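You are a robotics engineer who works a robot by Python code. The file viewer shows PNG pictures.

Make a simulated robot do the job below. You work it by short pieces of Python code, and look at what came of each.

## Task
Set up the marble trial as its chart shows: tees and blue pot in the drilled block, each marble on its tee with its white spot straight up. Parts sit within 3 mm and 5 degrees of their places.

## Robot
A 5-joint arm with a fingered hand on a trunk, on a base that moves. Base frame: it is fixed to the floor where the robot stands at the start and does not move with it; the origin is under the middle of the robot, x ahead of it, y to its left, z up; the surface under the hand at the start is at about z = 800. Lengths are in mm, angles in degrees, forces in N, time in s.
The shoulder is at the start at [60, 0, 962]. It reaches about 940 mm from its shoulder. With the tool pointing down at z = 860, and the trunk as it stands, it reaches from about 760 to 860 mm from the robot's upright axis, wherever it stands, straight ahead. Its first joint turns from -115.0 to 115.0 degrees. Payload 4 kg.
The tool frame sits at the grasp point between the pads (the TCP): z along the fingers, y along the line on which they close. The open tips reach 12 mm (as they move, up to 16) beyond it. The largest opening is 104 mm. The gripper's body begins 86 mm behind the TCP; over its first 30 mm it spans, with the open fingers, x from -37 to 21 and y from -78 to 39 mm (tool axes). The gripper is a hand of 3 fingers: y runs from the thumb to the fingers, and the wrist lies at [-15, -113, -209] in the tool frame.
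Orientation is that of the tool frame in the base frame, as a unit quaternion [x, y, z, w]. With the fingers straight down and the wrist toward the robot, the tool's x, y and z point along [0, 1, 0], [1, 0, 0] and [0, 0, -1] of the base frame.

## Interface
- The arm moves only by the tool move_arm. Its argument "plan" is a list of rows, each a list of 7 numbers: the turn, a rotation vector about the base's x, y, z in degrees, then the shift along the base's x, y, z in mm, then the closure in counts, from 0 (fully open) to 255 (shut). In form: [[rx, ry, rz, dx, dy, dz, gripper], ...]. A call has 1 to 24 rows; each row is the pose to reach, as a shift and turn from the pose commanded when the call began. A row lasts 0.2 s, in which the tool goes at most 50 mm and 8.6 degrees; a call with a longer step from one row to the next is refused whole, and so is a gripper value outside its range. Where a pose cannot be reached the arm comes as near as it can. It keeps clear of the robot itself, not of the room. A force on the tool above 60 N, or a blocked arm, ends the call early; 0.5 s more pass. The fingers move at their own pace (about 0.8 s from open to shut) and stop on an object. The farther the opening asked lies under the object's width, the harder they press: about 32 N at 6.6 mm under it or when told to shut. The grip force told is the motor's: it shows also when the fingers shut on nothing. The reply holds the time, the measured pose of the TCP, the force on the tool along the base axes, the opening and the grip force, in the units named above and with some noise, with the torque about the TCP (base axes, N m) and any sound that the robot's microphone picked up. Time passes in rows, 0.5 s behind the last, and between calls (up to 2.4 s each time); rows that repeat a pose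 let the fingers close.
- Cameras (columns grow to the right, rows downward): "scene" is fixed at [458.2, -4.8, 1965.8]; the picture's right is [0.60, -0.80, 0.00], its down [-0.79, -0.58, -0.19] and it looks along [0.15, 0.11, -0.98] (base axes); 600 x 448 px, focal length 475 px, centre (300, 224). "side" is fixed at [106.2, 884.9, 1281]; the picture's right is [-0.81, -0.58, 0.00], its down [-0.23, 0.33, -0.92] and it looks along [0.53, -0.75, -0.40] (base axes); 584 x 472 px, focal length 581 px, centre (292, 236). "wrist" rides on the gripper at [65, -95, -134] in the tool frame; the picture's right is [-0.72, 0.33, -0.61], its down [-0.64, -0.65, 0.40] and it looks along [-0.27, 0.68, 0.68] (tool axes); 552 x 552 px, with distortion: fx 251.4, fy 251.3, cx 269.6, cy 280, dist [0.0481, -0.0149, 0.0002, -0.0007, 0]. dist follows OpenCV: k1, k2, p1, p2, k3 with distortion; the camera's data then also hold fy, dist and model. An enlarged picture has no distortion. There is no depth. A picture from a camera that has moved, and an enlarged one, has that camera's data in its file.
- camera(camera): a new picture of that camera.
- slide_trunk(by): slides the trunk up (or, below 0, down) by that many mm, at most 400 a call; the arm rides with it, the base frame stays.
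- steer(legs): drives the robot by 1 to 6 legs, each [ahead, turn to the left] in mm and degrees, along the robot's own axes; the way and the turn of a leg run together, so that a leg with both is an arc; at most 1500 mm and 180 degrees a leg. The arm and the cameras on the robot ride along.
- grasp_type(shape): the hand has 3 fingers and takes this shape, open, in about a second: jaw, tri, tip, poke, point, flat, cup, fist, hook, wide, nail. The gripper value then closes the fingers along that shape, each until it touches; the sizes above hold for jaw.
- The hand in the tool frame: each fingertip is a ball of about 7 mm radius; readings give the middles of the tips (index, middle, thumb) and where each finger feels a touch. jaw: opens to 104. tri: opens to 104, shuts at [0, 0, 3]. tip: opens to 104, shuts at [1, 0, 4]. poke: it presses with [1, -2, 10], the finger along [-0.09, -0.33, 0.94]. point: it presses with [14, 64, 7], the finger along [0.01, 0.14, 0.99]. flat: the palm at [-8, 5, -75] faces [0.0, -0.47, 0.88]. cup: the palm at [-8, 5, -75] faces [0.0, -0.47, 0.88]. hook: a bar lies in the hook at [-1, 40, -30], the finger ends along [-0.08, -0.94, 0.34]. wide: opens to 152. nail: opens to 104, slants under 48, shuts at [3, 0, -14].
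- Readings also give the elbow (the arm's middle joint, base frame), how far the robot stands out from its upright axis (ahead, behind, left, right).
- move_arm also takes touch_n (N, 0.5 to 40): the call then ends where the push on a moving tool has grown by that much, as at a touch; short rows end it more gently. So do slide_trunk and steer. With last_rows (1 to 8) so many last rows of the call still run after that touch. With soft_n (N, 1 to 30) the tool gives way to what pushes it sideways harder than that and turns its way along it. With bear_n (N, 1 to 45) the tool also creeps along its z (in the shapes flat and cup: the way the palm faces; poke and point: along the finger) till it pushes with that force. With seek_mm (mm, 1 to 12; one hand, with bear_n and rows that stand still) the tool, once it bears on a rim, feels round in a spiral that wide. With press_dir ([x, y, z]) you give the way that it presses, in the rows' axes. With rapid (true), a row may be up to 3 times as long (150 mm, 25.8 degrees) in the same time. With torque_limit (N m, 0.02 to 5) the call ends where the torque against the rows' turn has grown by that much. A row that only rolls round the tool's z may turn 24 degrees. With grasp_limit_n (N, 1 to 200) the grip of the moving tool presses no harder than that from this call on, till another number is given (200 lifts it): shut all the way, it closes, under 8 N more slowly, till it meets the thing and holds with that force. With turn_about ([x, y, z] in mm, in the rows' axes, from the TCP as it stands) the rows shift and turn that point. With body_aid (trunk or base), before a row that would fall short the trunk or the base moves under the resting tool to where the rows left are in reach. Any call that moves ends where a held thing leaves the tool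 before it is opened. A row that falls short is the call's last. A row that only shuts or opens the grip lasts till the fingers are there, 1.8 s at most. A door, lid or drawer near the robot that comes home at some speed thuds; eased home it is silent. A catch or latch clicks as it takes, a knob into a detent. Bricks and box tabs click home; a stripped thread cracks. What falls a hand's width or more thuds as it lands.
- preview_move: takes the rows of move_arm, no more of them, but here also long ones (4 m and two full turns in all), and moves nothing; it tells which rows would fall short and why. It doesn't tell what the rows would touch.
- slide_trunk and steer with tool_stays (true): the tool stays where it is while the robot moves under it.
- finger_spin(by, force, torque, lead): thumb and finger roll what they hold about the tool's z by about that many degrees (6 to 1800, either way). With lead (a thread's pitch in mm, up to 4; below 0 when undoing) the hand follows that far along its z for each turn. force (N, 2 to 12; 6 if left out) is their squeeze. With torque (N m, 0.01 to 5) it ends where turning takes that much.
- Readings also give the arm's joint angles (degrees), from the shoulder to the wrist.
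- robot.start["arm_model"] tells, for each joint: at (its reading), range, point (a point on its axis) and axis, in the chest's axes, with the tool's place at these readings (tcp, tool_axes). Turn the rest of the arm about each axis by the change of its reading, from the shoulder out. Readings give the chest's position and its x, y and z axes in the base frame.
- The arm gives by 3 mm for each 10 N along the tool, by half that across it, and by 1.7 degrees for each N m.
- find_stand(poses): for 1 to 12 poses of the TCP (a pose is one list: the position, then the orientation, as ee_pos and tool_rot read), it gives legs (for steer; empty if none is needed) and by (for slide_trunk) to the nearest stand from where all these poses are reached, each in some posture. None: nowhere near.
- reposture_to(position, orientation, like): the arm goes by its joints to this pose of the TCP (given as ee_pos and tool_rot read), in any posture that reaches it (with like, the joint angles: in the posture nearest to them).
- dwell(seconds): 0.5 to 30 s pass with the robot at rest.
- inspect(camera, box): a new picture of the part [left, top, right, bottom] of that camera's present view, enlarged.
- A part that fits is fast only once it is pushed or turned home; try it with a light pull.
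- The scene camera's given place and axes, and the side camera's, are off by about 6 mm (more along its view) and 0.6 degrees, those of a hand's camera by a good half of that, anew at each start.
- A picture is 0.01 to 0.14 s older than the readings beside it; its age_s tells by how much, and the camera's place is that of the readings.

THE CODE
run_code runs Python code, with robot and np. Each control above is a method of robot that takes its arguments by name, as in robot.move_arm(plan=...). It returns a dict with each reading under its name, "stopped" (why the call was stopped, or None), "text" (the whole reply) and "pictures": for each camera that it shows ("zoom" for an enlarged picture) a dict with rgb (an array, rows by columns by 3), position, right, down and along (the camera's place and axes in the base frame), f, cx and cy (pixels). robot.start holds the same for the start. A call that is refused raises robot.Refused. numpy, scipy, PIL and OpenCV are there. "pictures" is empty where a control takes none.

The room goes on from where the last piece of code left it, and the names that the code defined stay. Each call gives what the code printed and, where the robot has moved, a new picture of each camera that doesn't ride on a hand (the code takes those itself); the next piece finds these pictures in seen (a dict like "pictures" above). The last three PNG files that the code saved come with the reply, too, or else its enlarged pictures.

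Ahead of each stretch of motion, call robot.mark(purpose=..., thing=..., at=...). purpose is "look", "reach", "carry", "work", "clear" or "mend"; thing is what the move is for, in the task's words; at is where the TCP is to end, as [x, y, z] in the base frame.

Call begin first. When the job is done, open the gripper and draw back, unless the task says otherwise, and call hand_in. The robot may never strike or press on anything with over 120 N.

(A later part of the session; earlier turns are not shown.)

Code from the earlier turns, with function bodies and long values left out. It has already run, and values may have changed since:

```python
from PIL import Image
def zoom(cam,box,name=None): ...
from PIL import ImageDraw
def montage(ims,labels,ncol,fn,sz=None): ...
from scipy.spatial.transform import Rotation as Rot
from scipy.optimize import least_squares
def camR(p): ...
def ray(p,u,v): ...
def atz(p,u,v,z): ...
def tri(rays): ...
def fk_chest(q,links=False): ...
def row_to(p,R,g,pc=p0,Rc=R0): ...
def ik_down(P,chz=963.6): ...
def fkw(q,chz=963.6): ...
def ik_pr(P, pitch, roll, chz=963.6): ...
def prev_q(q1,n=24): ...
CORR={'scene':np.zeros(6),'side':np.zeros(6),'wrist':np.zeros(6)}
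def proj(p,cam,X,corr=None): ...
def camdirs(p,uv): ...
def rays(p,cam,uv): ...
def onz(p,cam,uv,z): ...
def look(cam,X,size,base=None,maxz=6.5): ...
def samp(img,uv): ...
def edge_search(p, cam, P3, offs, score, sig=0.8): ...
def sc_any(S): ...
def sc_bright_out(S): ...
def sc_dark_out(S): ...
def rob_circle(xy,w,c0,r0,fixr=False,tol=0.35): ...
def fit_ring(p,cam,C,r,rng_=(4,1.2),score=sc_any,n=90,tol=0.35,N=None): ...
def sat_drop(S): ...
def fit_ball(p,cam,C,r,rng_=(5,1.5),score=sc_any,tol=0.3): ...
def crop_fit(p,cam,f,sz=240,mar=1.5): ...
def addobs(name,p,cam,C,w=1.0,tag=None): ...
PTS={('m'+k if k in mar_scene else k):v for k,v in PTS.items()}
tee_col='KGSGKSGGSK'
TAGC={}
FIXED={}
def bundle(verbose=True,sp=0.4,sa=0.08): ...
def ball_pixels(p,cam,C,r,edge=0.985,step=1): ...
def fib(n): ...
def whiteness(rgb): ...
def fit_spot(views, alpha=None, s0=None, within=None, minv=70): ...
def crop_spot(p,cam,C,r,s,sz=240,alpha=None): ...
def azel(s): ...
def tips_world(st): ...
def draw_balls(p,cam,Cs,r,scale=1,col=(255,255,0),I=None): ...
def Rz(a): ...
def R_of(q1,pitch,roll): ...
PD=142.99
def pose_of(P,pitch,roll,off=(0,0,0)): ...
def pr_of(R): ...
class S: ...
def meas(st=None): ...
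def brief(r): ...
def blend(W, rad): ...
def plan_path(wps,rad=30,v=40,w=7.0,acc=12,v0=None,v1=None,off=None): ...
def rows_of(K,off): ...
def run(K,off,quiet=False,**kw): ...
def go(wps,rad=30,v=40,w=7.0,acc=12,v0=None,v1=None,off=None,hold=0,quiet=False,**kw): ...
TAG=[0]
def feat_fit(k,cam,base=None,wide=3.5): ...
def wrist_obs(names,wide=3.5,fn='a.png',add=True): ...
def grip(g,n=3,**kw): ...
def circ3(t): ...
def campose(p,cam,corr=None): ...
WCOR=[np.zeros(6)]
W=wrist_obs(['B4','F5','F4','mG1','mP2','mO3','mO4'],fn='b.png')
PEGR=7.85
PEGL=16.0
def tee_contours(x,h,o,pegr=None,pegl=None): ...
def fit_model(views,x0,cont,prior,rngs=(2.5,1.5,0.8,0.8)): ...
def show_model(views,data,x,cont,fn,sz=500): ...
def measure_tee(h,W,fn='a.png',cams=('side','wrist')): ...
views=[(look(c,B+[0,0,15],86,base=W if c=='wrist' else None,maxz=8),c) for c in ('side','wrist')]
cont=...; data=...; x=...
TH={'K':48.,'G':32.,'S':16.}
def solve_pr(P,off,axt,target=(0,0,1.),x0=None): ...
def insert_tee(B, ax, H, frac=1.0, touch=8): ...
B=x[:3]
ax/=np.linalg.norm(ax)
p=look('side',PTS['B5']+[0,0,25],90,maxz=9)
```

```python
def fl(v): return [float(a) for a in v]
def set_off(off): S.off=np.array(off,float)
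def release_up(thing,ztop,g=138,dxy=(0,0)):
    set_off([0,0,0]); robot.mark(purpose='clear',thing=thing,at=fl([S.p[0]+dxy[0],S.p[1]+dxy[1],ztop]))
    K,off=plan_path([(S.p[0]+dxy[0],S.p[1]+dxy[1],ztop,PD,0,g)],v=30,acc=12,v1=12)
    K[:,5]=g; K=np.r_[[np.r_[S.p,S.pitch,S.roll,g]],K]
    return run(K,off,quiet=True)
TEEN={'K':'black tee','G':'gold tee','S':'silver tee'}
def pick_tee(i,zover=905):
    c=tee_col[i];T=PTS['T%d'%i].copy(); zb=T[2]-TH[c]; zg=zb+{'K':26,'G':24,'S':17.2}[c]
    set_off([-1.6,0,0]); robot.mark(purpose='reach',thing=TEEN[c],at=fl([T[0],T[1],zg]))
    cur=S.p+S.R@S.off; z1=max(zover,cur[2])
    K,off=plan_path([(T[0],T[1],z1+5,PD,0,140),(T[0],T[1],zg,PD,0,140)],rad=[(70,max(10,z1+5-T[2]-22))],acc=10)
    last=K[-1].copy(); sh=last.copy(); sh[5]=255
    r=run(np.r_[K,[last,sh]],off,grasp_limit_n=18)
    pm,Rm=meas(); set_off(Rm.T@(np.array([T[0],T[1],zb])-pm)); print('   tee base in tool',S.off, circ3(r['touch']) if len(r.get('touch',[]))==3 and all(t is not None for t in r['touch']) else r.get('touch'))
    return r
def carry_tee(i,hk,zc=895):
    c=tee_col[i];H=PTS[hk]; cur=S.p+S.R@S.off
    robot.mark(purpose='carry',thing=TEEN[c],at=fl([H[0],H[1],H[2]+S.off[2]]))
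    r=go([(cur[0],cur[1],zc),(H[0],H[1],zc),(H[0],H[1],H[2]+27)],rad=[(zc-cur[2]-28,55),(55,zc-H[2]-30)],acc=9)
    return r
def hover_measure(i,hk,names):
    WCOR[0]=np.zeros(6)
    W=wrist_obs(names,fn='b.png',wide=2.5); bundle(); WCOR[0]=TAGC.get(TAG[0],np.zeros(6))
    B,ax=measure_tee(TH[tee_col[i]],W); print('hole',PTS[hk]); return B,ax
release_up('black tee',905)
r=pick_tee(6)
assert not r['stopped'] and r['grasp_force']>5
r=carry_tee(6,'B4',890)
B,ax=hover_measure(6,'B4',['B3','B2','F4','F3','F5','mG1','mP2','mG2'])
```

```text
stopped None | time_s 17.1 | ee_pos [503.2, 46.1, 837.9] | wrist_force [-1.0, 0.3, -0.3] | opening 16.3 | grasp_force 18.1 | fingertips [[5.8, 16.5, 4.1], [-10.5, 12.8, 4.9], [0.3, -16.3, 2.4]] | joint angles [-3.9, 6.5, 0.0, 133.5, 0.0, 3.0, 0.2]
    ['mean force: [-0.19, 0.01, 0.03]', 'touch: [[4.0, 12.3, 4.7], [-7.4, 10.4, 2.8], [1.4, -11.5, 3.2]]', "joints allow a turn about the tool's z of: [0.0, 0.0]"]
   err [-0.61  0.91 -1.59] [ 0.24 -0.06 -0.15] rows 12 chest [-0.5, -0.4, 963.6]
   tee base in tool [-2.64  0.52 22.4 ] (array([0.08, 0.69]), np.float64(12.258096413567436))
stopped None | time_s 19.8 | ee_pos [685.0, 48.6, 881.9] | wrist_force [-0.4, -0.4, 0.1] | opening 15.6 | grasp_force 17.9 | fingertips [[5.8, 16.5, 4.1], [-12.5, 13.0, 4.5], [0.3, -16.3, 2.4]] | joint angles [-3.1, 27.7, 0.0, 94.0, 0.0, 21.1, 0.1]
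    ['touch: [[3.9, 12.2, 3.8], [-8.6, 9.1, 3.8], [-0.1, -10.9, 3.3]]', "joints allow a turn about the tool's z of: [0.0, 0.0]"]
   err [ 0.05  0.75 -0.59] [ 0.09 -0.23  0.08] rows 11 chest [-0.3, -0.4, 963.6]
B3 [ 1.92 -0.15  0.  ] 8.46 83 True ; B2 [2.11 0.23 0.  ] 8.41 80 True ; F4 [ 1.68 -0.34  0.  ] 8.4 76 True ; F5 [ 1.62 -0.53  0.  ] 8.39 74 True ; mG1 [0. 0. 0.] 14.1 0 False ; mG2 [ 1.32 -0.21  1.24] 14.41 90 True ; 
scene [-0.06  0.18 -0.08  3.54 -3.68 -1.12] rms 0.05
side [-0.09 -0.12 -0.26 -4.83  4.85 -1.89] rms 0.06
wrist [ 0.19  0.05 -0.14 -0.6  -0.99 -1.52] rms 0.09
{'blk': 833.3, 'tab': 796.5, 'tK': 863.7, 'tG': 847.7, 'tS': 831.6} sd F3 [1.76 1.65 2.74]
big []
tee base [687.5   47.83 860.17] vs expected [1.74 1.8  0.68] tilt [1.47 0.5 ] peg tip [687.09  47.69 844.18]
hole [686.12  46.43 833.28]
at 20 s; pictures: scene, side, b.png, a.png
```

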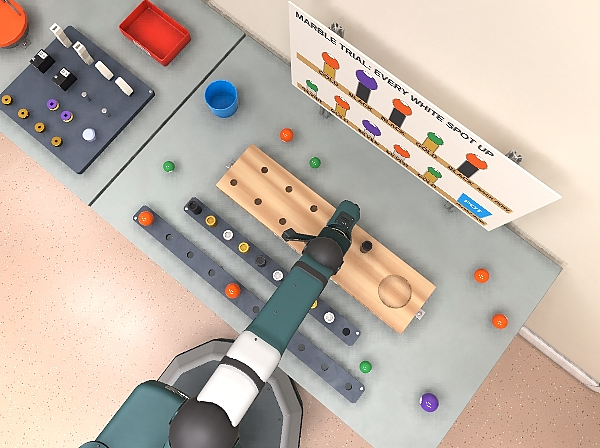

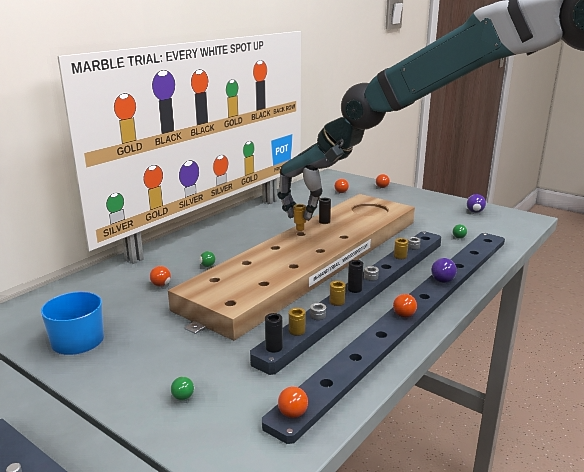

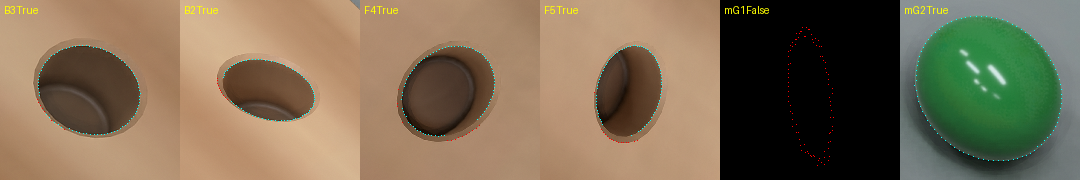

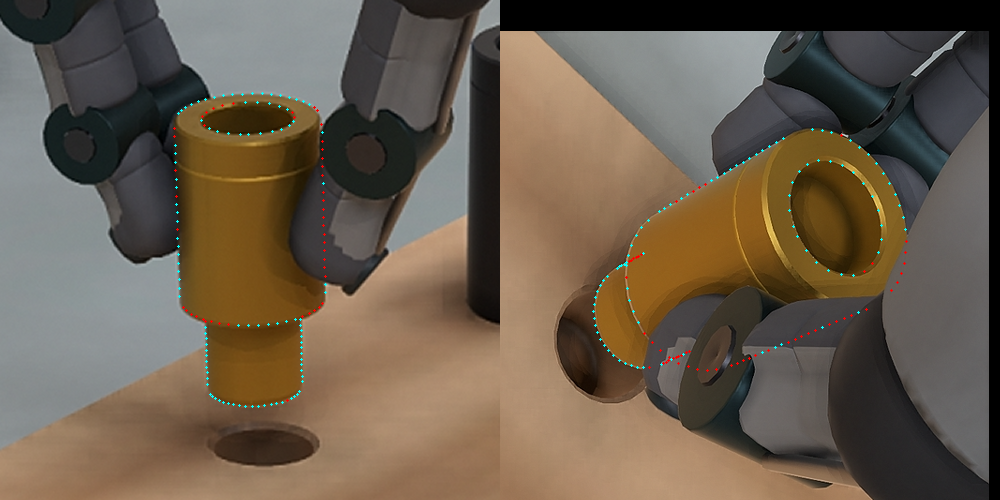

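```python
def seated(r,H):
    pm,Rm=meas(); d=H[2]+0.7-(pm+Rm@S.off)[2]; return d>15.5
r=insert_tee(B,ax,PTS['B4'])
assert seated(r,PTS['B4'])
release_up('gold tee',895)
r=pick_tee(4,900)
assert not r['stopped'] and r['grasp_force']>5
r=carry_tee(4,'B3',890)
B,ax=hover_measure(4,'B3',['B1','B2','F2','F4','F3','F5','mO5','mG2'])
```

```text
stopped None | time_s 21.2 | ee_pos [683.0, 48.4, 855.9] | wrist_force [-0.4, 1.4, 4.1] | opening 15.7 | grasp_force 18.0 | fingertips [[5.8, 16.5, 4.1], [-11.5, 12.7, 3.8], [-0.7, -16.4, 3.1]] | joint angles [-2.9, 28.9, 0.0, 97.5, 0.0, 14.7, 0.6]
    ['touch: [[4.0, 12.1, 3.4], [-8.1, 10.1, 3.3], [0.1, -10.5, 2.8]]', "joints allow a turn about the tool's z of: [0.0, 0.0]"]
   err [0.01 2.1  1.17] [ 0.04 -0.44  0.14] rows 6 chest [-0.8, -0.5, 963.7]
   peg tip depth 16.302006228024197 pitch,roll 141.4893477566593 0.679956595798169
stopped None | time_s 27.8 | ee_pos [507.6, 151.0, 840.1] | wrist_force [-0.6, -0.2, 0.0] | opening 15.3 | grasp_force 13.1 | fingertips [[6.2, 14.2, 4.0], [-10.8, 13.5, 4.3], [0.6, -18.9, 3.1]] | joint angles [-16.7, 9.8, 0.0, 128.5, 0.0, 4.6, 0.1]
    ['mean force: [-0.11, 0.03, 0.17]', 'touch: [[5.0, 8.9, 4.1], [-8.6, 7.7, 3.1], [-1.3, -13.0, 2.8]]', "joints allow a turn about the tool's z of: [0.0, 0.0]"]
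   err [-0.72  0.42 -1.65] [-0.    0.01  0.  ] rows 12 chest [-0.4, -0.4, 963.6]
   tee base in tool [-2.21  0.56 24.35] (array([-0.96, -1.24]), np.float64(11.7627641396529))
stopped None | time_s 30.5 | ee_pos [687.8, 127.2, 881.8] | wrist_force [0.2, 1.4, 0.5] | opening 13.2 | grasp_force 17.5 | fingertips [[6.2, 12.9, 3.6], [-10.8, 13.5, 4.3], [0.3, -17.5, 2.8]] | joint angles [-10.1, 29.7, 0.0, 90.8, 0.0, 22.2, 0.1]
    ['touch: [[3.7, 10.2, 3.9], [-8.3, 8.2, 4.2], [-1.1, -13.3, 3.1]]', "joints allow a turn about the tool's z of: [0.0, 0.0]"]
   err [-0.67  0.54 -2.94] [ 0.04 -0.47 -0.07] rows 11 chest [-0.5, -0.4, 963.6]
B1 [-0.68  0.86  0.  ] 8.38 81 True ; B2 [-0.77  0.65  0.  ] 8.37 83 True ; F4 [-0.85  0.55  0.  ] 8.38 71 True ; F3 [-0.79  0.7   0.  ] 8.37 72 True ; mO5 [-0.52  0.81 -0.11] 17.78 89 True ; mG2 [-0.47  0.62 -0.42] 14.44 89 True ; 
scene [-0.06  0.19 -0.06  3.67 -2.93 -1.44] rms 0.05
side [-0.09 -0.1  -0.25 -3.65  4.86 -2.07] rms 0.06
wrist [ 0.17  0.04 -0.12 -0.34 -0.22 -1.68] rms 0.09
{'blk': 833.4, 'tab': 796.5, 'tK': 863.8, 'tG': 847.7, 'tS': 831.6} sd F3 [1.64 1.51 2.73]
big []
tee base [688.78 123.78 857.67] vs expected [-0.16 -1.36  0.21] tilt [-0.47  0.93] peg tip [688.91 123.52 841.67]
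hole [688.69 124.16 833.42]
at 30 s; pictures: scene, side, b.png, a.png
```

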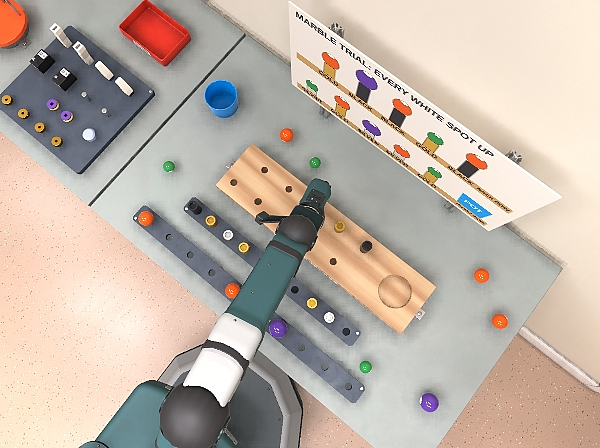

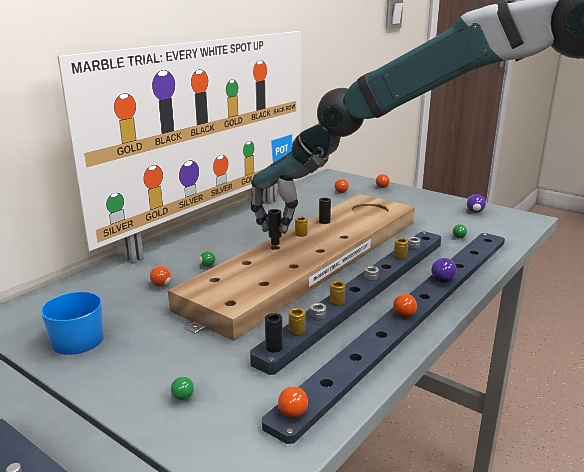

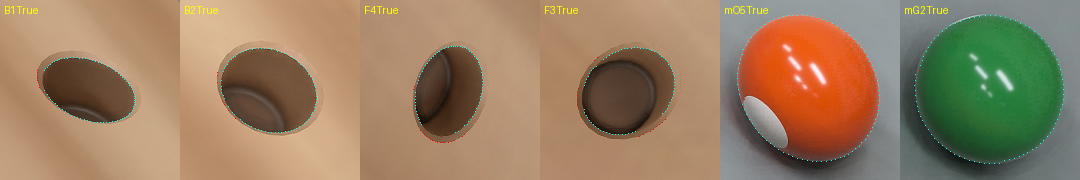

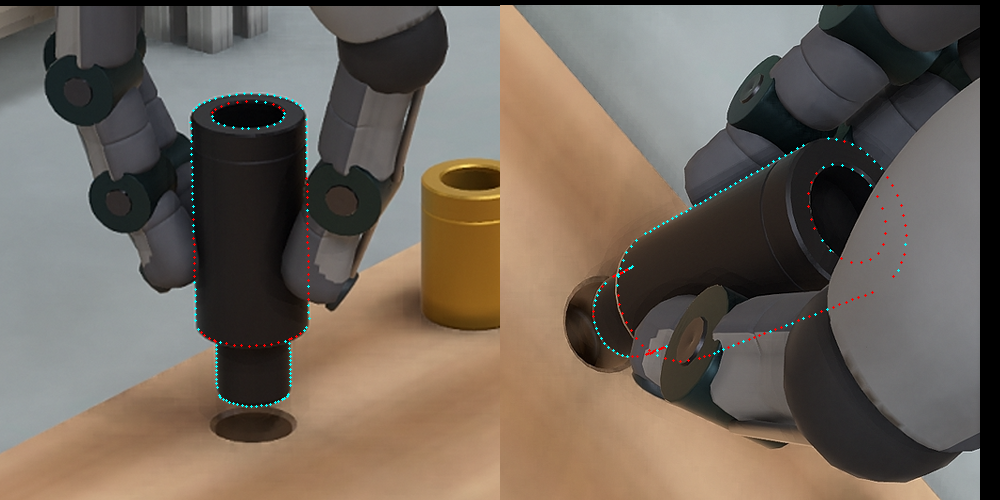

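```python
r=insert_tee(B,ax,PTS['B3'])
assert seated(r,PTS['B3'])
release_up('black tee',905)
r=pick_tee(0,905)
assert not r['stopped'] and r['grasp_force']>5
r=carry_tee(0,'B2',895)
B,ax=hover_measure(0,'B2',['B1','F1','F2','F4','F3','mO5','mG2'])
```

```text
stopped None | time_s 32.0 | ee_pos [687.6, 125.9, 858.1] | wrist_force [-0.6, -0.4, 1.2] | opening 13.2 | grasp_force 18.0 | fingertips [[6.2, 12.9, 3.6], [-11.2, 12.6, 3.9], [0.3, -17.5, 2.8]] | joint angles [-9.9, 31.8, 0.0, 91.4, 0.0, 20.1, 1.7]
    ['touch: [[3.1, 10.3, 4.8], [-9.1, 7.8, 3.8], [-0.3, -13.5, 3.4]]', "joints allow a turn about the tool's z of: [0.0, 0.0]"]
   err [-1.06 -0.71 -1.64] [ 0.01 -0.2  -0.01] rows 6 chest [-0.3, -0.4, 963.7]
   peg tip depth 19.142937933398457 pitch,roll 143.27889659157535 1.6757860196742196
stopped None | time_s 39.0 | ee_pos [515.6, 356.6, 839.6] | wrist_force [-0.4, 0.6, -0.3] | opening 15.4 | grasp_force 17.8 | fingertips [[6.5, 14.5, 3.6], [-11.3, 14.3, 4.1], [0.9, -16.0, 3.3]] | joint angles [-36.7, 24.4, 0.0, 107.1, 0.0, 11.4, 0.0]
    ['mean force: [0.23, -0.18, 0.2]', 'touch: [[4.3, 11.7, 3.8], [-9.4, 10.4, 3.1], [-0.6, -11.1, 3.2]]', "joints allow a turn about the tool's z of: [0.0, 0.0]"]
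   err [-0.19 -1.6  -2.18] [ 0.04 -0.15  0.09] rows 15 chest [-0.4, -0.3, 963.6]
   tee base in tool [-0.4   1.04 23.83] (array([-1.6 ,  1.04]), np.float64(12.182644709377664))
stopped None | time_s 41.9 | ee_pos [689.8, 202.7, 882.3] | wrist_force [0.4, 0.6, 0.0] | opening 14.8 | grasp_force 18.3 | fingertips [[6.5, 14.5, 3.6], [-11.3, 14.3, 4.1], [0.9, -16.0, 3.3]] | joint angles [-16.5, 33.2, 0.0, 84.7, 0.0, 25.2, 0.1]
    ['touch: [[4.1, 11.2, 3.6], [-8.4, 10.2, 3.3], [-0.3, -10.8, 2.6]]', "joints allow a turn about the tool's z of: [0.0, 0.0]"]
   err [-1.06  0.29 -1.95] [-0.    0.01  0.03] rows 12 chest [-0.3, -0.4, 963.6]
B1 [-2.01  0.89  0.  ] 8.34 82 True ; F1 [-1.92  0.91  0.  ] 8.35 71 True ; F2 [-1.84  0.92  0.  ] 8.35 63 True ; F3 [-2.24  0.85  0.  ] 8.72 67 False ; mO5 [-1.23  1.11 -1.07] 17.81 89 True ; mG2 [-0.05  3.7  -0.82] 14.53 27 False ; 
scene [-0.06  0.19 -0.02  3.95 -2.05 -2.21] rms 0.06
side [-0.1  -0.07 -0.23 -2.07  4.8  -2.42] rms 0.06
wrist [ 0.12  0.02 -0.09  0.25  0.66 -1.83] rms 0.1
{'blk': 833.4, 'tab': 796.6, 'tK': 863.8, 'tG': 847.8, 'tS': 831.7} sd F3 [1.6  1.45 2.74]
big []
tee base [691.5  200.08 859.83] vs expected [ 0.58 -2.52  1.36] tilt [0.43 1.4 ] peg tip [691.38 199.69 843.84]
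hole [691.27 201.72 833.48]
at 42 s; pictures: scene, side, b.png, a.png
```

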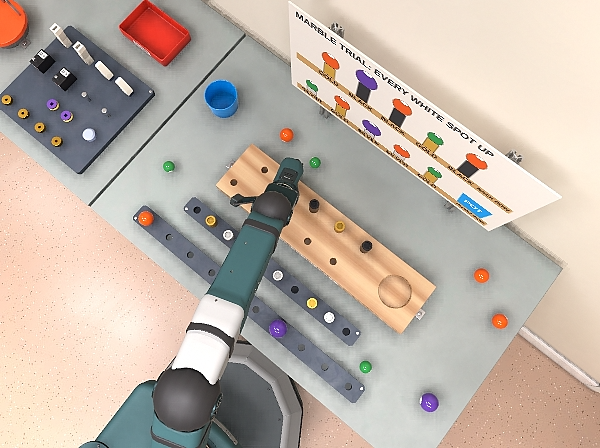

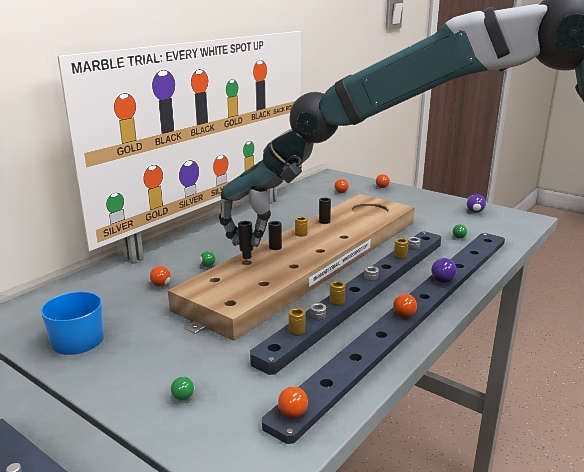

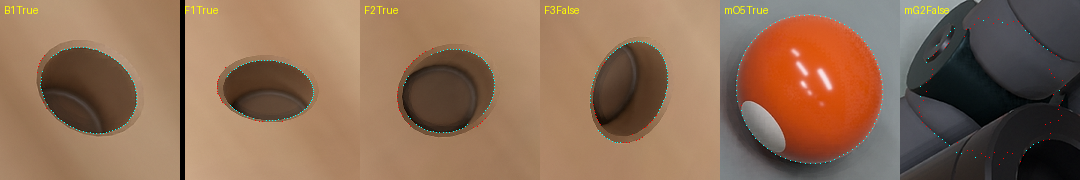

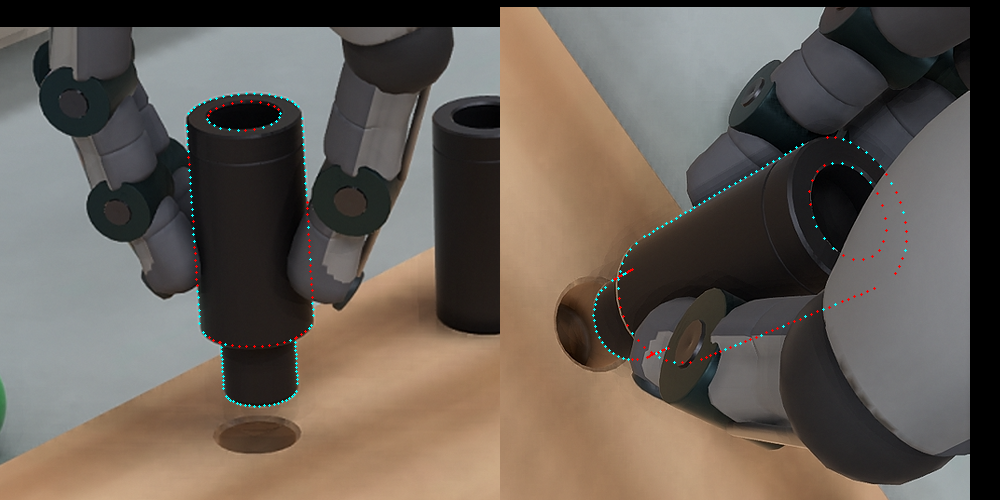

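```python
def insert_tee(B,ax,H,frac=1.0,touch=8):
    tip=B-PEGL*ax; pm,Rm=meas(); om=Rm.T@(tip-pm)
    S.off=S.R.T@(tip-S.p); axt=S.R.T@ax
    pi,ro=solve_pr(H,S.off,axt); pi=S.pitch+(pi-S.pitch)*frac; ro=S.roll+(ro-S.roll)*frac
    top=H[2]+0.7
    r=go([(H[0],H[1],top+3,pi,ro),(H[0],H[1],top-PEGL-2,pi,ro)],rad=[(4,3)],v=5,acc=5,v0=4,v1=3,touch_n=touch)
    pm,Rm=meas(); S.depth=top-(pm+Rm@om)[2]; print('   peg tip depth',round(S.depth,1),'pitch,roll',round(pi,1),round(ro,1))
    return r
def hover_measure(i,hk,names):
    WCOR[0]=np.zeros(6)
    W=wrist_obs(names,fn='b.png',wide=3); bundle(sp=0.8,sa=0.15); WCOR[0]=TAGC.get(TAG[0],np.zeros(6)); print('tag',WCOR[0])
    B,ax=measure_tee(TH[tee_col[i]],W); print('hole',PTS[hk]); return B,ax
r=insert_tee(B,ax,PTS['B2'])
assert S.depth>15
release_up('black tee',905)
r=pick_tee(1,895)
assert not r['stopped'] and r['grasp_force']>5
r=carry_tee(1,'B1',880)
B,ax=hover_measure(1,'B1',['F1','F2','F3','mO5','mG2'])
```

```text
stopped None | time_s 43.4 | ee_pos [689.8, 203.8, 857.2] | wrist_force [0.9, 0.0, 2.0] | opening 14.9 | grasp_force 18.4 | fingertips [[6.5, 14.5, 3.6], [-11.3, 14.3, 4.1], [-1.5, -15.3, 2.2]] | joint angles [-16.6, 34.6, 0.0, 87.3, 0.0, 20.0, 1.7]
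    ['touch: [[5.5, 12.1, 4.5], [-8.6, 10.2, 4.4], [-1.3, -10.5, 3.1]]', "joints allow a turn about the tool's z of: [0.0, 0.0]"]
   err [-0.7   0.33  0.56] [ 0.   -0.16  0.37] rows 6 chest [-0.7, -0.4, 963.7]
   peg tip depth 15.5 pitch,roll 142.2 2.0
stopped None | time_s 49.8 | ee_pos [513.3, 305.8, 839.3] | wrist_force [-1.4, 0.0, 1.0] | opening 15.1 | grasp_force 12.9 | fingertips [[6.4, 13.6, 5.1], [-11.7, 13.2, 3.8], [0.1, -18.6, 2.6]] | joint angles [-32.4, 20.0, 0.0, 114.2, 0.0, 8.5, 0.1]
    ['mean force: [0.03, -0.05, -0.01]', 'touch: [[4.4, 9.2, 4.5], [-7.5, 9.3, 4.1], [0.1, -13.2, 2.7]]', "joints allow a turn about the tool's z of: [0.0, 0.0]"]
   err [ 0.45  0.29 -0.47] [ 0.14 -0.2  -0.16] rows 12 chest [-0.4, -0.4, 963.6]
   tee base in tool [-1.61 -0.64 23.53] (array([-1.64, -1.25]), np.float64(12.072209138666876))
stopped None | time_s 52.3 | ee_pos [695.9, 279.9, 883.4] | wrist_force [0.5, 0.5, -1.8] | opening 13.9 | grasp_force 18.1 | fingertips [[6.5, 14.5, 4.0], [-11.2, 12.3, 3.1], [0.3, -17.2, 3.0]] | joint angles [-22.6, 38.6, 0.0, 75.6, 0.0, 28.6, 0.0]
    ['touch: [[4.8, 11.4, 4.3], [-8.4, 9.3, 2.4], [-0.3, -11.7, 3.4]]', "joints allow a turn about the tool's z of: [0.0, 0.0]"]
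   err [ 1.5  -1.68 -0.59] [ 0.22 -0.28 -0.01] rows 10 chest [-0.4, -0.4, 963.6]
F1 [0.89 0.33 0.  ] 8.39 81 True ; F2 [ 0.29 -0.11  0.  ] 8.81 67 False ; mO5 [ 0.46 -0.16  0.51] 17.93 39 False ; mG2 [-0.47 -1.2   0.16] 12.79 30 False ; 
scene [-0.06  0.2   0.01  3.42 -2.26 -1.58] rms 0.05
side [-0.1  -0.04 -0.22 -1.82  5.   -2.43] rms 0.06
wrist [ 0.11  0.05 -0.08 -0.22  0.46 -2.13] rms 0.07
{'blk': 833.5, 'tab': 796.6, 'tK': 863.9, 'tG': 847.8, 'tS': 831.8} sd F3 [2.05 1.73 2.89]
big []
tag [ 0.04  0.03  0.02 -0.19  0.34 -0.22]
tee base [695.8  278.94 861.26] vs expected [-0.25  0.68  1.39] tilt [0.09 1.92] peg tip [695.78 278.4  845.27]
hole [694.12 280.38 833.53]
at 52 s; pictures: scene, side, b.png, a.png
```

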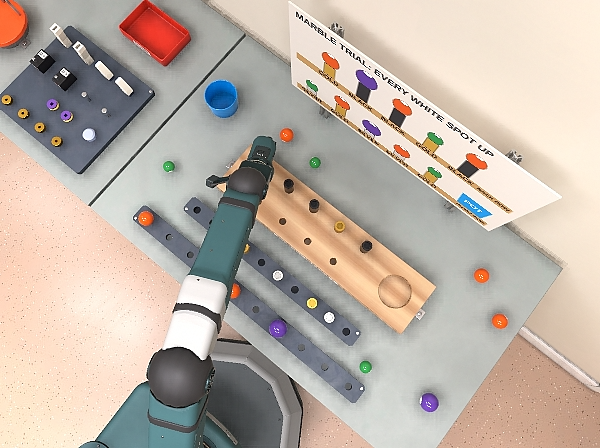

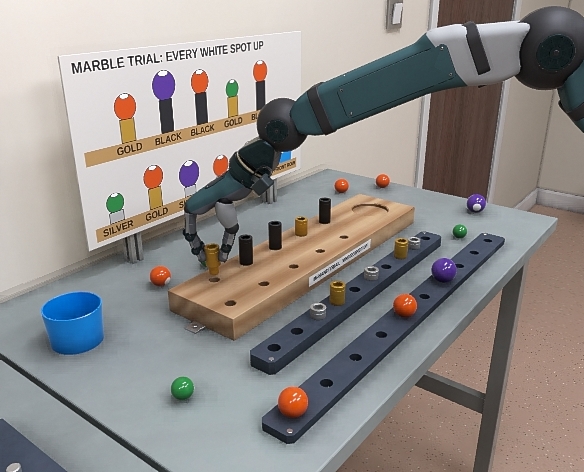

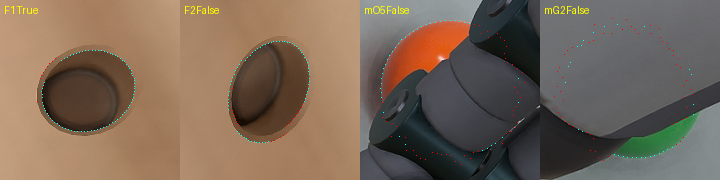

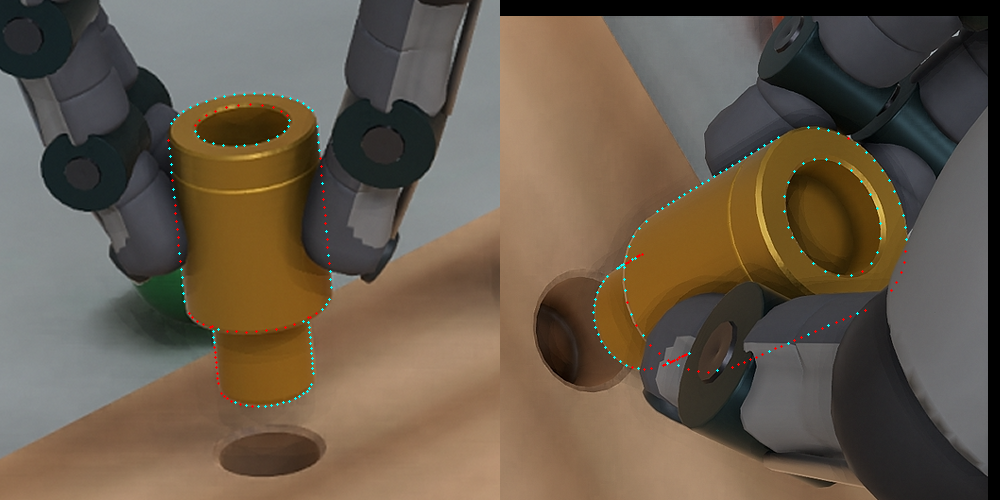

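```python
pm,Rm=meas(); e=pm-S.p; e[2]=0
r=insert_tee(B,ax,PTS['B1']+0.25*e)
assert S.depth>15
release_up('gold tee',890)
r=pick_tee(2,885)
assert not r['stopped'] and r['grasp_force']>5
r=carry_tee(2,'F1',875)
B,ax=hover_measure(2,'F1',['F2','F3','mO5','mG2','mG3'])
```

```text
stopped None | time_s 53.8 | ee_pos [691.9, 281.5, 855.0] | wrist_force [1.4, -0.9, 6.4] | opening 14.3 | grasp_force 18.0 | fingertips [[5.9, 14.1, 5.5], [-10.6, 12.8, 3.6], [0.3, -16.5, 2.4]] | joint angles [-22.6, 39.5, 0.0, 79.3, 0.0, 22.7, 2.7]
    ['touch: [[4.6, 11.0, 4.3], [-7.5, 9.5, 4.2], [0.2, -12.8, 3.4]]', "joints allow a turn about the tool's z of: [0.0, 0.0]"]
   err [-1.23 -0.39 -0.03] [ 0.1  -0.53  0.15] rows 6 chest [-0.6, -0.7, 963.8]
   peg tip depth 17.4 pitch,roll 142.1 2.8
stopped None | time_s 59.9 | ee_pos [512.1, 253.8, 830.9] | wrist_force [-1.1, 0.4, 0.8] | opening 36.2 | grasp_force 16.0 | fingertips [[6.3, 29.3, 3.7], [-10.6, 22.6, 4.1], [0.6, -25.5, 3.1]] | joint angles [-27.6, 17.1, 0.0, 120.2, 0.0, 5.5, 0.2]
    ['mean force: [0.34, -0.02, 0.16]', 'touch: [[10.4, 30.7, 11.6], [-7.4, 20.6, 12.2], [-3.7, -27.8, 10.8]]', "joints allow a turn about the tool's z of: [0.0, 0.0]"]
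   err [ 1.46 -0.17 -2.08] [ 0.09 -0.05 -0.25] rows 12 chest [-0.4, -0.4, 963.6]
   tee base in tool [-0.79 -1.24 15.12] (array([17.11, -1.87]), np.float64(33.2522670371807))
stopped None | time_s 62.2 | ee_pos [624.9, 323.3, 873.9] | wrist_force [0.6, 0.5, -0.8] | opening 20.8 | grasp_force 18.0 | fingertips [[4.6, 18.7, 2.7], [-12.0, 15.1, 4.1], [2.1, -13.7, 1.1]] | joint angles [-28.5, 32.1, 0.0, 88.1, 0.0, 22.5, 0.3]
    ['touch: [[3.5, 16.1, 3.3], [-8.6, 11.9, 3.6], [2.1, -8.2, 2.1]]', "joints allow a turn about the tool's z of: [0.0, 0.0]"]
   err [ 0.63 -0.3  -1.7 ] [ 0.19 -0.11 -0.35] rows 9 chest [-0.4, -0.4, 963.6]
F2 [-0.09  0.19  0.  ] 8.35 74 True ; mO5 [ 0.84 -0.17  1.32] 18.77 31 False ; mG2 [-0.14  0.34 -0.44] 14.38 80 True ; mG3 [-0.08 -0.67 -0.53] 14.4 89 True ; 
scene [-0.06  0.17  0.01  2.91 -2.41 -1.49] rms 0.05
side [-0.1  -0.04 -0.22 -2.02  5.12 -2.5 ] rms 0.06
wrist [ 0.11  0.04 -0.08 -0.29  0.19 -2.06] rms 0.07
{'blk': 833.4, 'tab': 796.5, 'tK': 863.8, 'tG': 847.7, 'tS': 831.6} sd F3 [2.   1.68 2.87]
big []
tag [-0.   -0.04 -0.07  0.17 -0.29 -0.52]
tee base [625.25 322.   857.08] vs expected [ 1.03 -0.07 -1.7 ] tilt [ 5.66 -1.73] peg tip [623.68 322.48 841.16]
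hole [623.78 322.49 833.34]
at 62 s; pictures: scene, side, b.png, a.png
```

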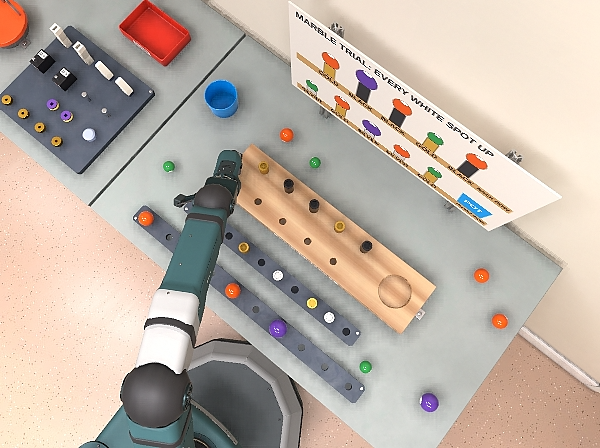

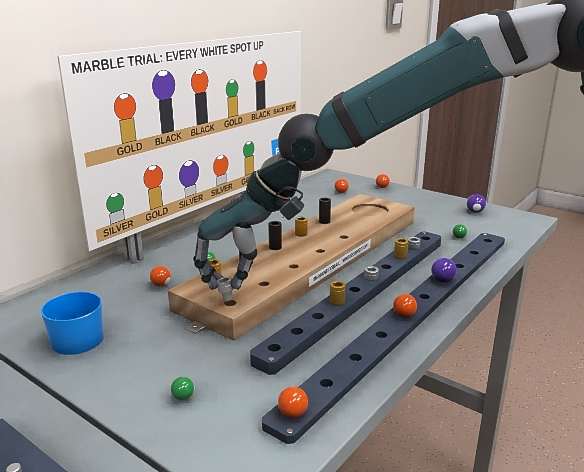

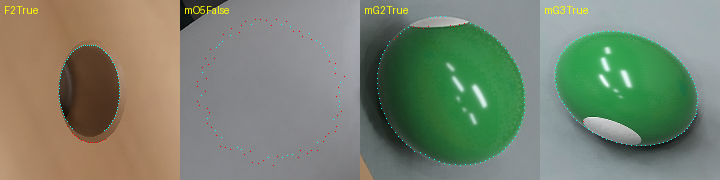

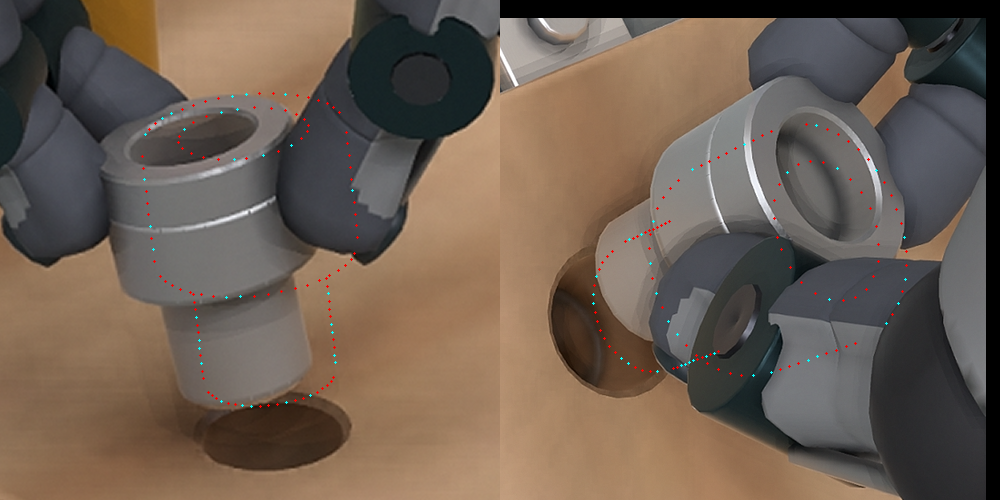

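```python
FIXED['F3']=(np.array([PTS['F3'][0],PTS['F3'][1],837.0]),np.array([100,100,0.2]))
WCOR[0]=np.zeros(6); bundle(sp=0.8,sa=0.15); WCOR[0]=TAGC[TAG[0]]
W=robot.camera(camera='wrist')['pictures']['wrist']
def fit_tee_multi(h,W,B0,inits,cams=('side','wrist'),fn='a.png'):
    views=[(look(c,B0+[0,0,h/2-8],h+45,base=W if c=='wrist' else None,maxz=8),c) for c in cams]
    cont=lambda x,o:tee_contours(x,h,o); best=None
    for d in inits:
        x,data=fit_model(views,np.r_[B0,0,0]+d,cont,np.array([4,4,4,.2,.2]),rngs=(3,2,1.2,0.8,0.8))
        good=sum(int(((np.abs(((cont(x,o)[0]-Q)*N).sum(1))<0.2)&(w>0.2)).sum()) for o,Q,N,w in data if len(cont(x,o)[0])==len(Q))
        if best is None or good>best[0]: best=(good,x,data)
    good,x,data=best; show_model(views,data,x,cont,fn)
    ax=np.array([x[3],x[4],1.]);ax/=np.linalg.norm(ax)
    print('good',good,'tee base',x[:3],'tilt',np.degrees(x[3:5]),'peg tip',x[:3]-PEGL*ax); return x[:3],ax
B0=B+[0,0,3.6]
B,ax=fit_tee_multi(16,W,B0,[np.array([3.5,dy,0,tx,ty]) for dy in(0,2.) for tx in(.1,.17) for ty in(0,.08)])
print(PTS['F1'])
```

```text
scene [-0.06  0.18  0.01  2.24 -2.45 -3.02] rms 0.05
side [-0.1  -0.04 -0.22 -1.24  2.23 -2.64] rms 0.06
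wrist [ 0.12  0.04 -0.08  1.22 -0.64 -4.86] rms 0.07
{'blk': 836.9, 'tab': 800.1, 'tK': 867.3, 'tG': 851.2, 'tS': 835.2} sd F3 [1.91 1.69 0.2 ]
big []
good 144 tee base [626.56 325.63 861.18] tilt [9.33 2.16] peg tip [623.99 325.04 845.4 ]
[622.78 322.25 836.9 ]
at 62 s; pictures: a.png
```

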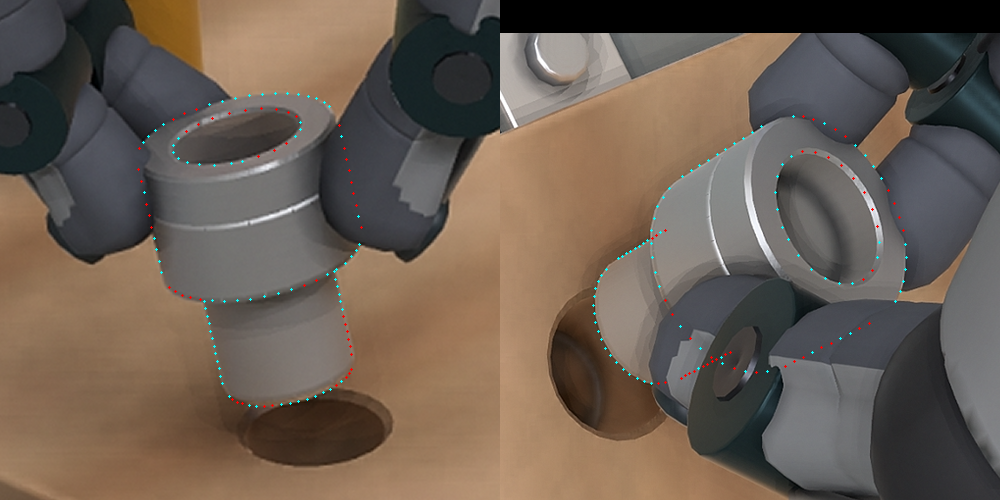

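```python
def insert_tee(B,ax,H,frac=1.0,touch=8):
    tip=B-PEGL*ax; pm,Rm=meas(); om=Rm.T@(tip-pm); e=pm-S.p; e[2]=0; H=H+0.2*e
    S.off=S.R.T@(tip-S.p); axt=S.R.T@ax
    pi,ro=solve_pr(H,S.off,axt); pi=S.pitch+(pi-S.pitch)*frac; ro=S.roll+(ro-S.roll)*frac
    top=H[2]+0.7
    K,off=plan_path([(H[0],H[1],top+3.5,pi,ro),(H[0],H[1],top-PEGL-2,pi,ro)],rad=[(4,2)],v=5,w=3,acc=5,v0=4,v1=3)
    r=run(K,off,touch_n=touch)
    pm,Rm=meas(); S.depth=top-(pm+Rm@om)[2]; print('   peg tip depth',round(S.depth,1),'pitch,roll',round(pi,1),round(ro,1))
    return r
r=insert_tee(B,ax,PTS['F1']); print(r.get('touch'))
p=look('side',PTS['F1']+[0,0,15],80,maxz=9);Image.fromarray(p['rgb']).save('a.png')
```

```text
stopped None | time_s 64.3 | ee_pos [617.0, 319.2, 851.0] | wrist_force [2.2, 0.1, 4.7] | opening 20.7 | grasp_force 18.5 | fingertips [[5.6, 18.8, 3.2], [-11.5, 14.7, 4.5], [1.5, -12.5, 1.4]] | joint angles [-28.6, 29.8, 0.0, 100.1, 0.0, 3.3, -3.4]
    ['touch: [[4.4, 16.3, 3.2], [-7.6, 12.0, 3.5], [2.5, -9.2, 4.0]]', "joints allow a turn about the tool's z of: [0.0, 0.0]"]
   err [-1.46 -0.21  1.62] [ 0.44 -0.46 -0.  ] rows 8 chest [-0.5, -0.5, 963.7]
   peg tip depth 14.8 pitch,roll 133.8 -3.5
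[[4.4, 16.3, 3.2], [-7.6, 12.0, 3.5], [2.5, -9.2, 4.0]]
at 64 s; pictures: scene, side, a.png
```

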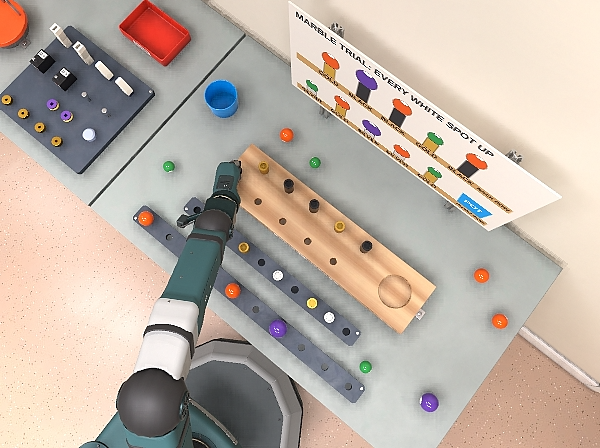

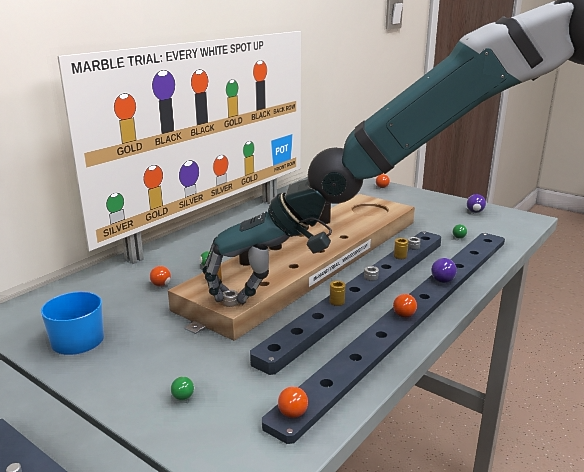

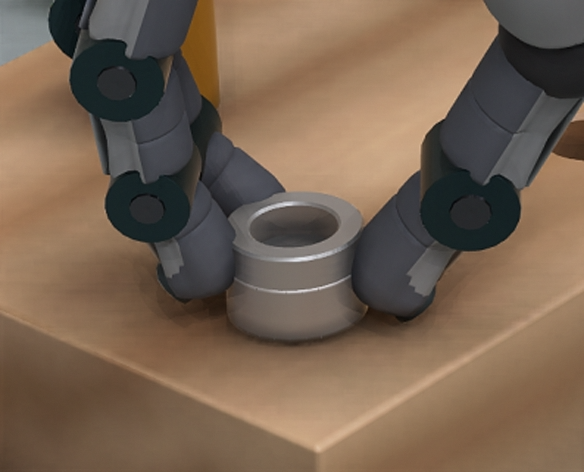

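```python
def release_up(thing,ztop,g=138,dxy=(0,0),g1=172):
    set_off([0,0,0]); robot.mark(purpose='clear',thing=thing,at=fl([S.p[0]+dxy[0],S.p[1]+dxy[1],ztop]))
    K,off=plan_path([(S.p[0]+dxy[0],S.p[1]+dxy[1],ztop,PD,0,g)],v=30,acc=12,v1=12)
    K[:,5]=g; K[0,5]=(g+g1)/2; K=np.r_[[np.r_[S.p,S.pitch,S.roll,g1]],K]
    return run(K,off,quiet=True)
def pick_tee(i,zover=905):
    c=tee_col[i];T=PTS['T%d'%i].copy(); zb=T[2]-TH[c]; zg=zb+{'K':25,'G':22,'S':16}[c]
    set_off([-1.6,0,0]); robot.mark(purpose='reach',thing=TEEN[c],at=fl([T[0],T[1],zg]))
    cur=S.p+S.R@S.off; z1=max(zover,cur[2])
    K,off=plan_path([(T[0],T[1],z1+5,PD,0,140),(T[0],T[1],zg,PD,0,140)],rad=[(70,max(10,z1+5-T[2]-22))],acc=10)
    last=K[-1].copy(); sh=last.copy(); sh[5]=255
    r=run(np.r_[K,[last,sh]],off,grasp_limit_n=18)
    pm,Rm=meas(); set_off(Rm.T@(np.array([T[0],T[1],zb])-pm)); print('   tee base in tool',S.off)
    assert not r['stopped'] and r['grasp_force']>5 and r['opening']<24
    return r
release_up('silver tee',885)
r=pick_tee(3,890)
r=carry_tee(3,'F2',880)
B,ax=hover_measure(3,'F2',['F3','F4','mO5','mG2','mG3'])
```

```text
stopped None | time_s 70.7 | ee_pos [506.5, 202.9, 838.6] | wrist_force [0.1, 0.4, -0.3] | opening 16.5 | grasp_force 12.6 | fingertips [[5.9, 13.2, 4.9], [-10.7, 13.7, 3.2], [0.0, -18.1, 3.0]] | joint angles [-22.5, 12.6, 0.0, 125.1, 0.0, 5.2, -0.1]
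    ['mean force: [0.36, 0.32, -0.19]', 'touch: [[4.6, 10.3, 3.9], [-7.8, 8.8, 3.4], [-0.9, -13.7, 3.6]]', "joints allow a turn about the tool's z of: [0.0, 0.0]"]
   err [-1.54  0.82 -2.63] [-0.07 -0.09  0.07] rows 11 chest [-0.3, -0.4, 963.6]
   tee base in tool [-2.92  1.09 19.37]
stopped None | time_s 72.8 | ee_pos [615.9, 247.5, 882.0] | wrist_force [-0.1, -0.4, -1.3] | opening 16.2 | grasp_force 12.6 | fingertips [[5.9, 13.2, 4.9], [-10.7, 13.7, 3.2], [0.0, -18.1, 3.0]] | joint angles [-22.5, 25.1, 0.0, 98.2, 0.0, 19.6, -0.1]
    ['touch: [[3.5, 8.6, 3.9], [-8.2, 8.6, 4.3], [-1.5, -13.0, 2.9]]', "joints allow a turn about the tool's z of: [0.0, 0.0]"]
   err [-1.59  0.88 -1.3 ] [-0.07 -0.09  0.14] rows 9 chest [-0.3, -0.3, 963.6]
F3 [1.35 0.91 0.  ] 8.34 79 True ; F4 [1.33 1.   0.  ] 8.32 89 True ; mO5 [0.55 0.69 0.91] 17.62 81 True ; mG2 [-1.57  0.18 -2.25] 13.7 30 False ; 
scene [-0.04  0.18 -0.01  1.77 -2.51 -2.13] rms 0.05
side [-0.1  -0.06 -0.23 -1.31  2.5  -2.3 ] rms 0.06
wrist [ 0.15  0.05 -0.09  0.74 -0.54 -5.26] rms 0.07
{'blk': 836.9, 'tab': 800.1, 'tK': 867.3, 'tG': 851.2, 'tS': 835.2} sd F3 [1.87 1.66 0.2 ]
big []
tag [ 0.09  0.04  0.02 -0.15  0.51 -0.69]
tee base [615.76 244.46 861.87] vs expected [-2.3  -0.74 -0.76] tilt [-0.44  0.73] peg tip [615.88 244.26 845.87]
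hole [619.15 244.6  836.93]
at 73 s; pictures: scene, side, b.png, a.png
```

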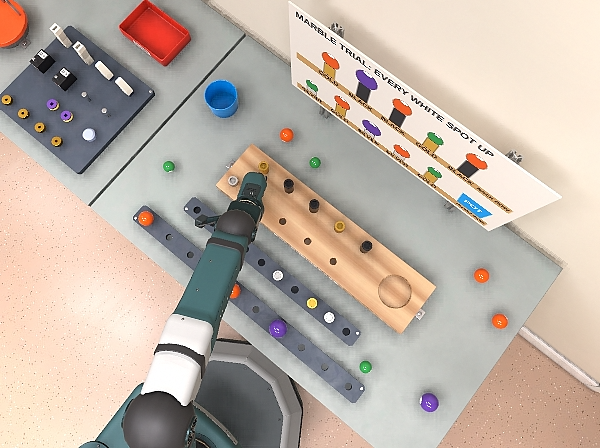

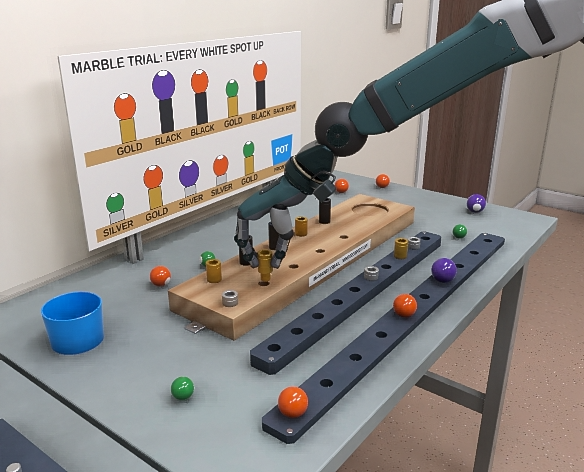

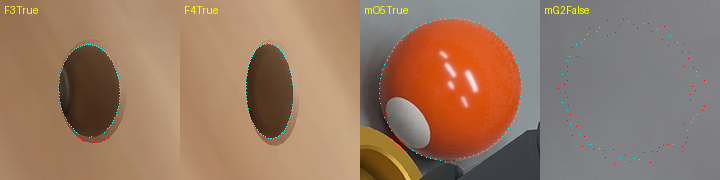

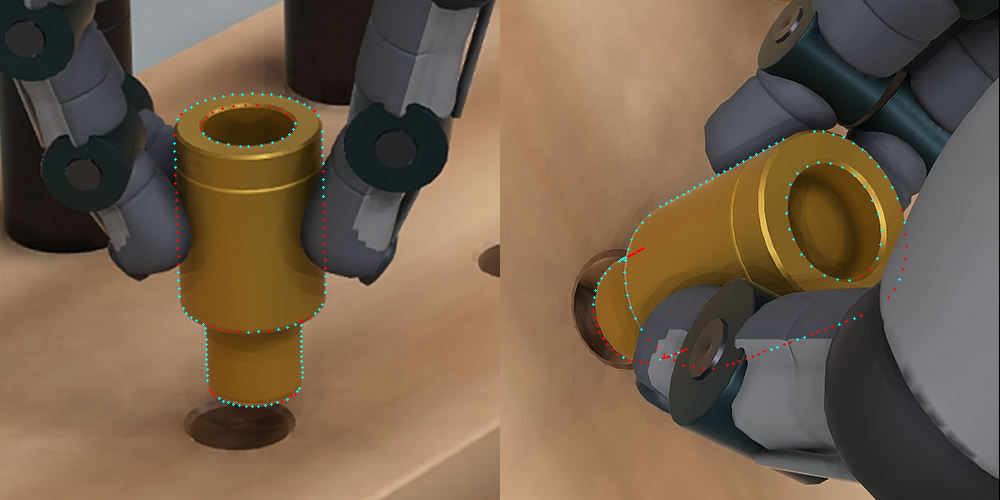

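```python
W=robot.camera(camera='wrist')['pictures']['wrist']
B,ax=fit_tee_multi(32,W,B,[np.array([0,dy,dz,tx,ty]) for dy in(0,) for dz in (0,-1.2) for tx in(-.03,.02) for ty in(0,.05)])
print(PTS['F2'])
```

```text
good 164 tee base [615.75 244.47 861.84] tilt [-0.35  0.63] peg tip [615.85 244.3  845.84]
[619.15 244.6  836.93]
at 73 s; pictures: a.png
```

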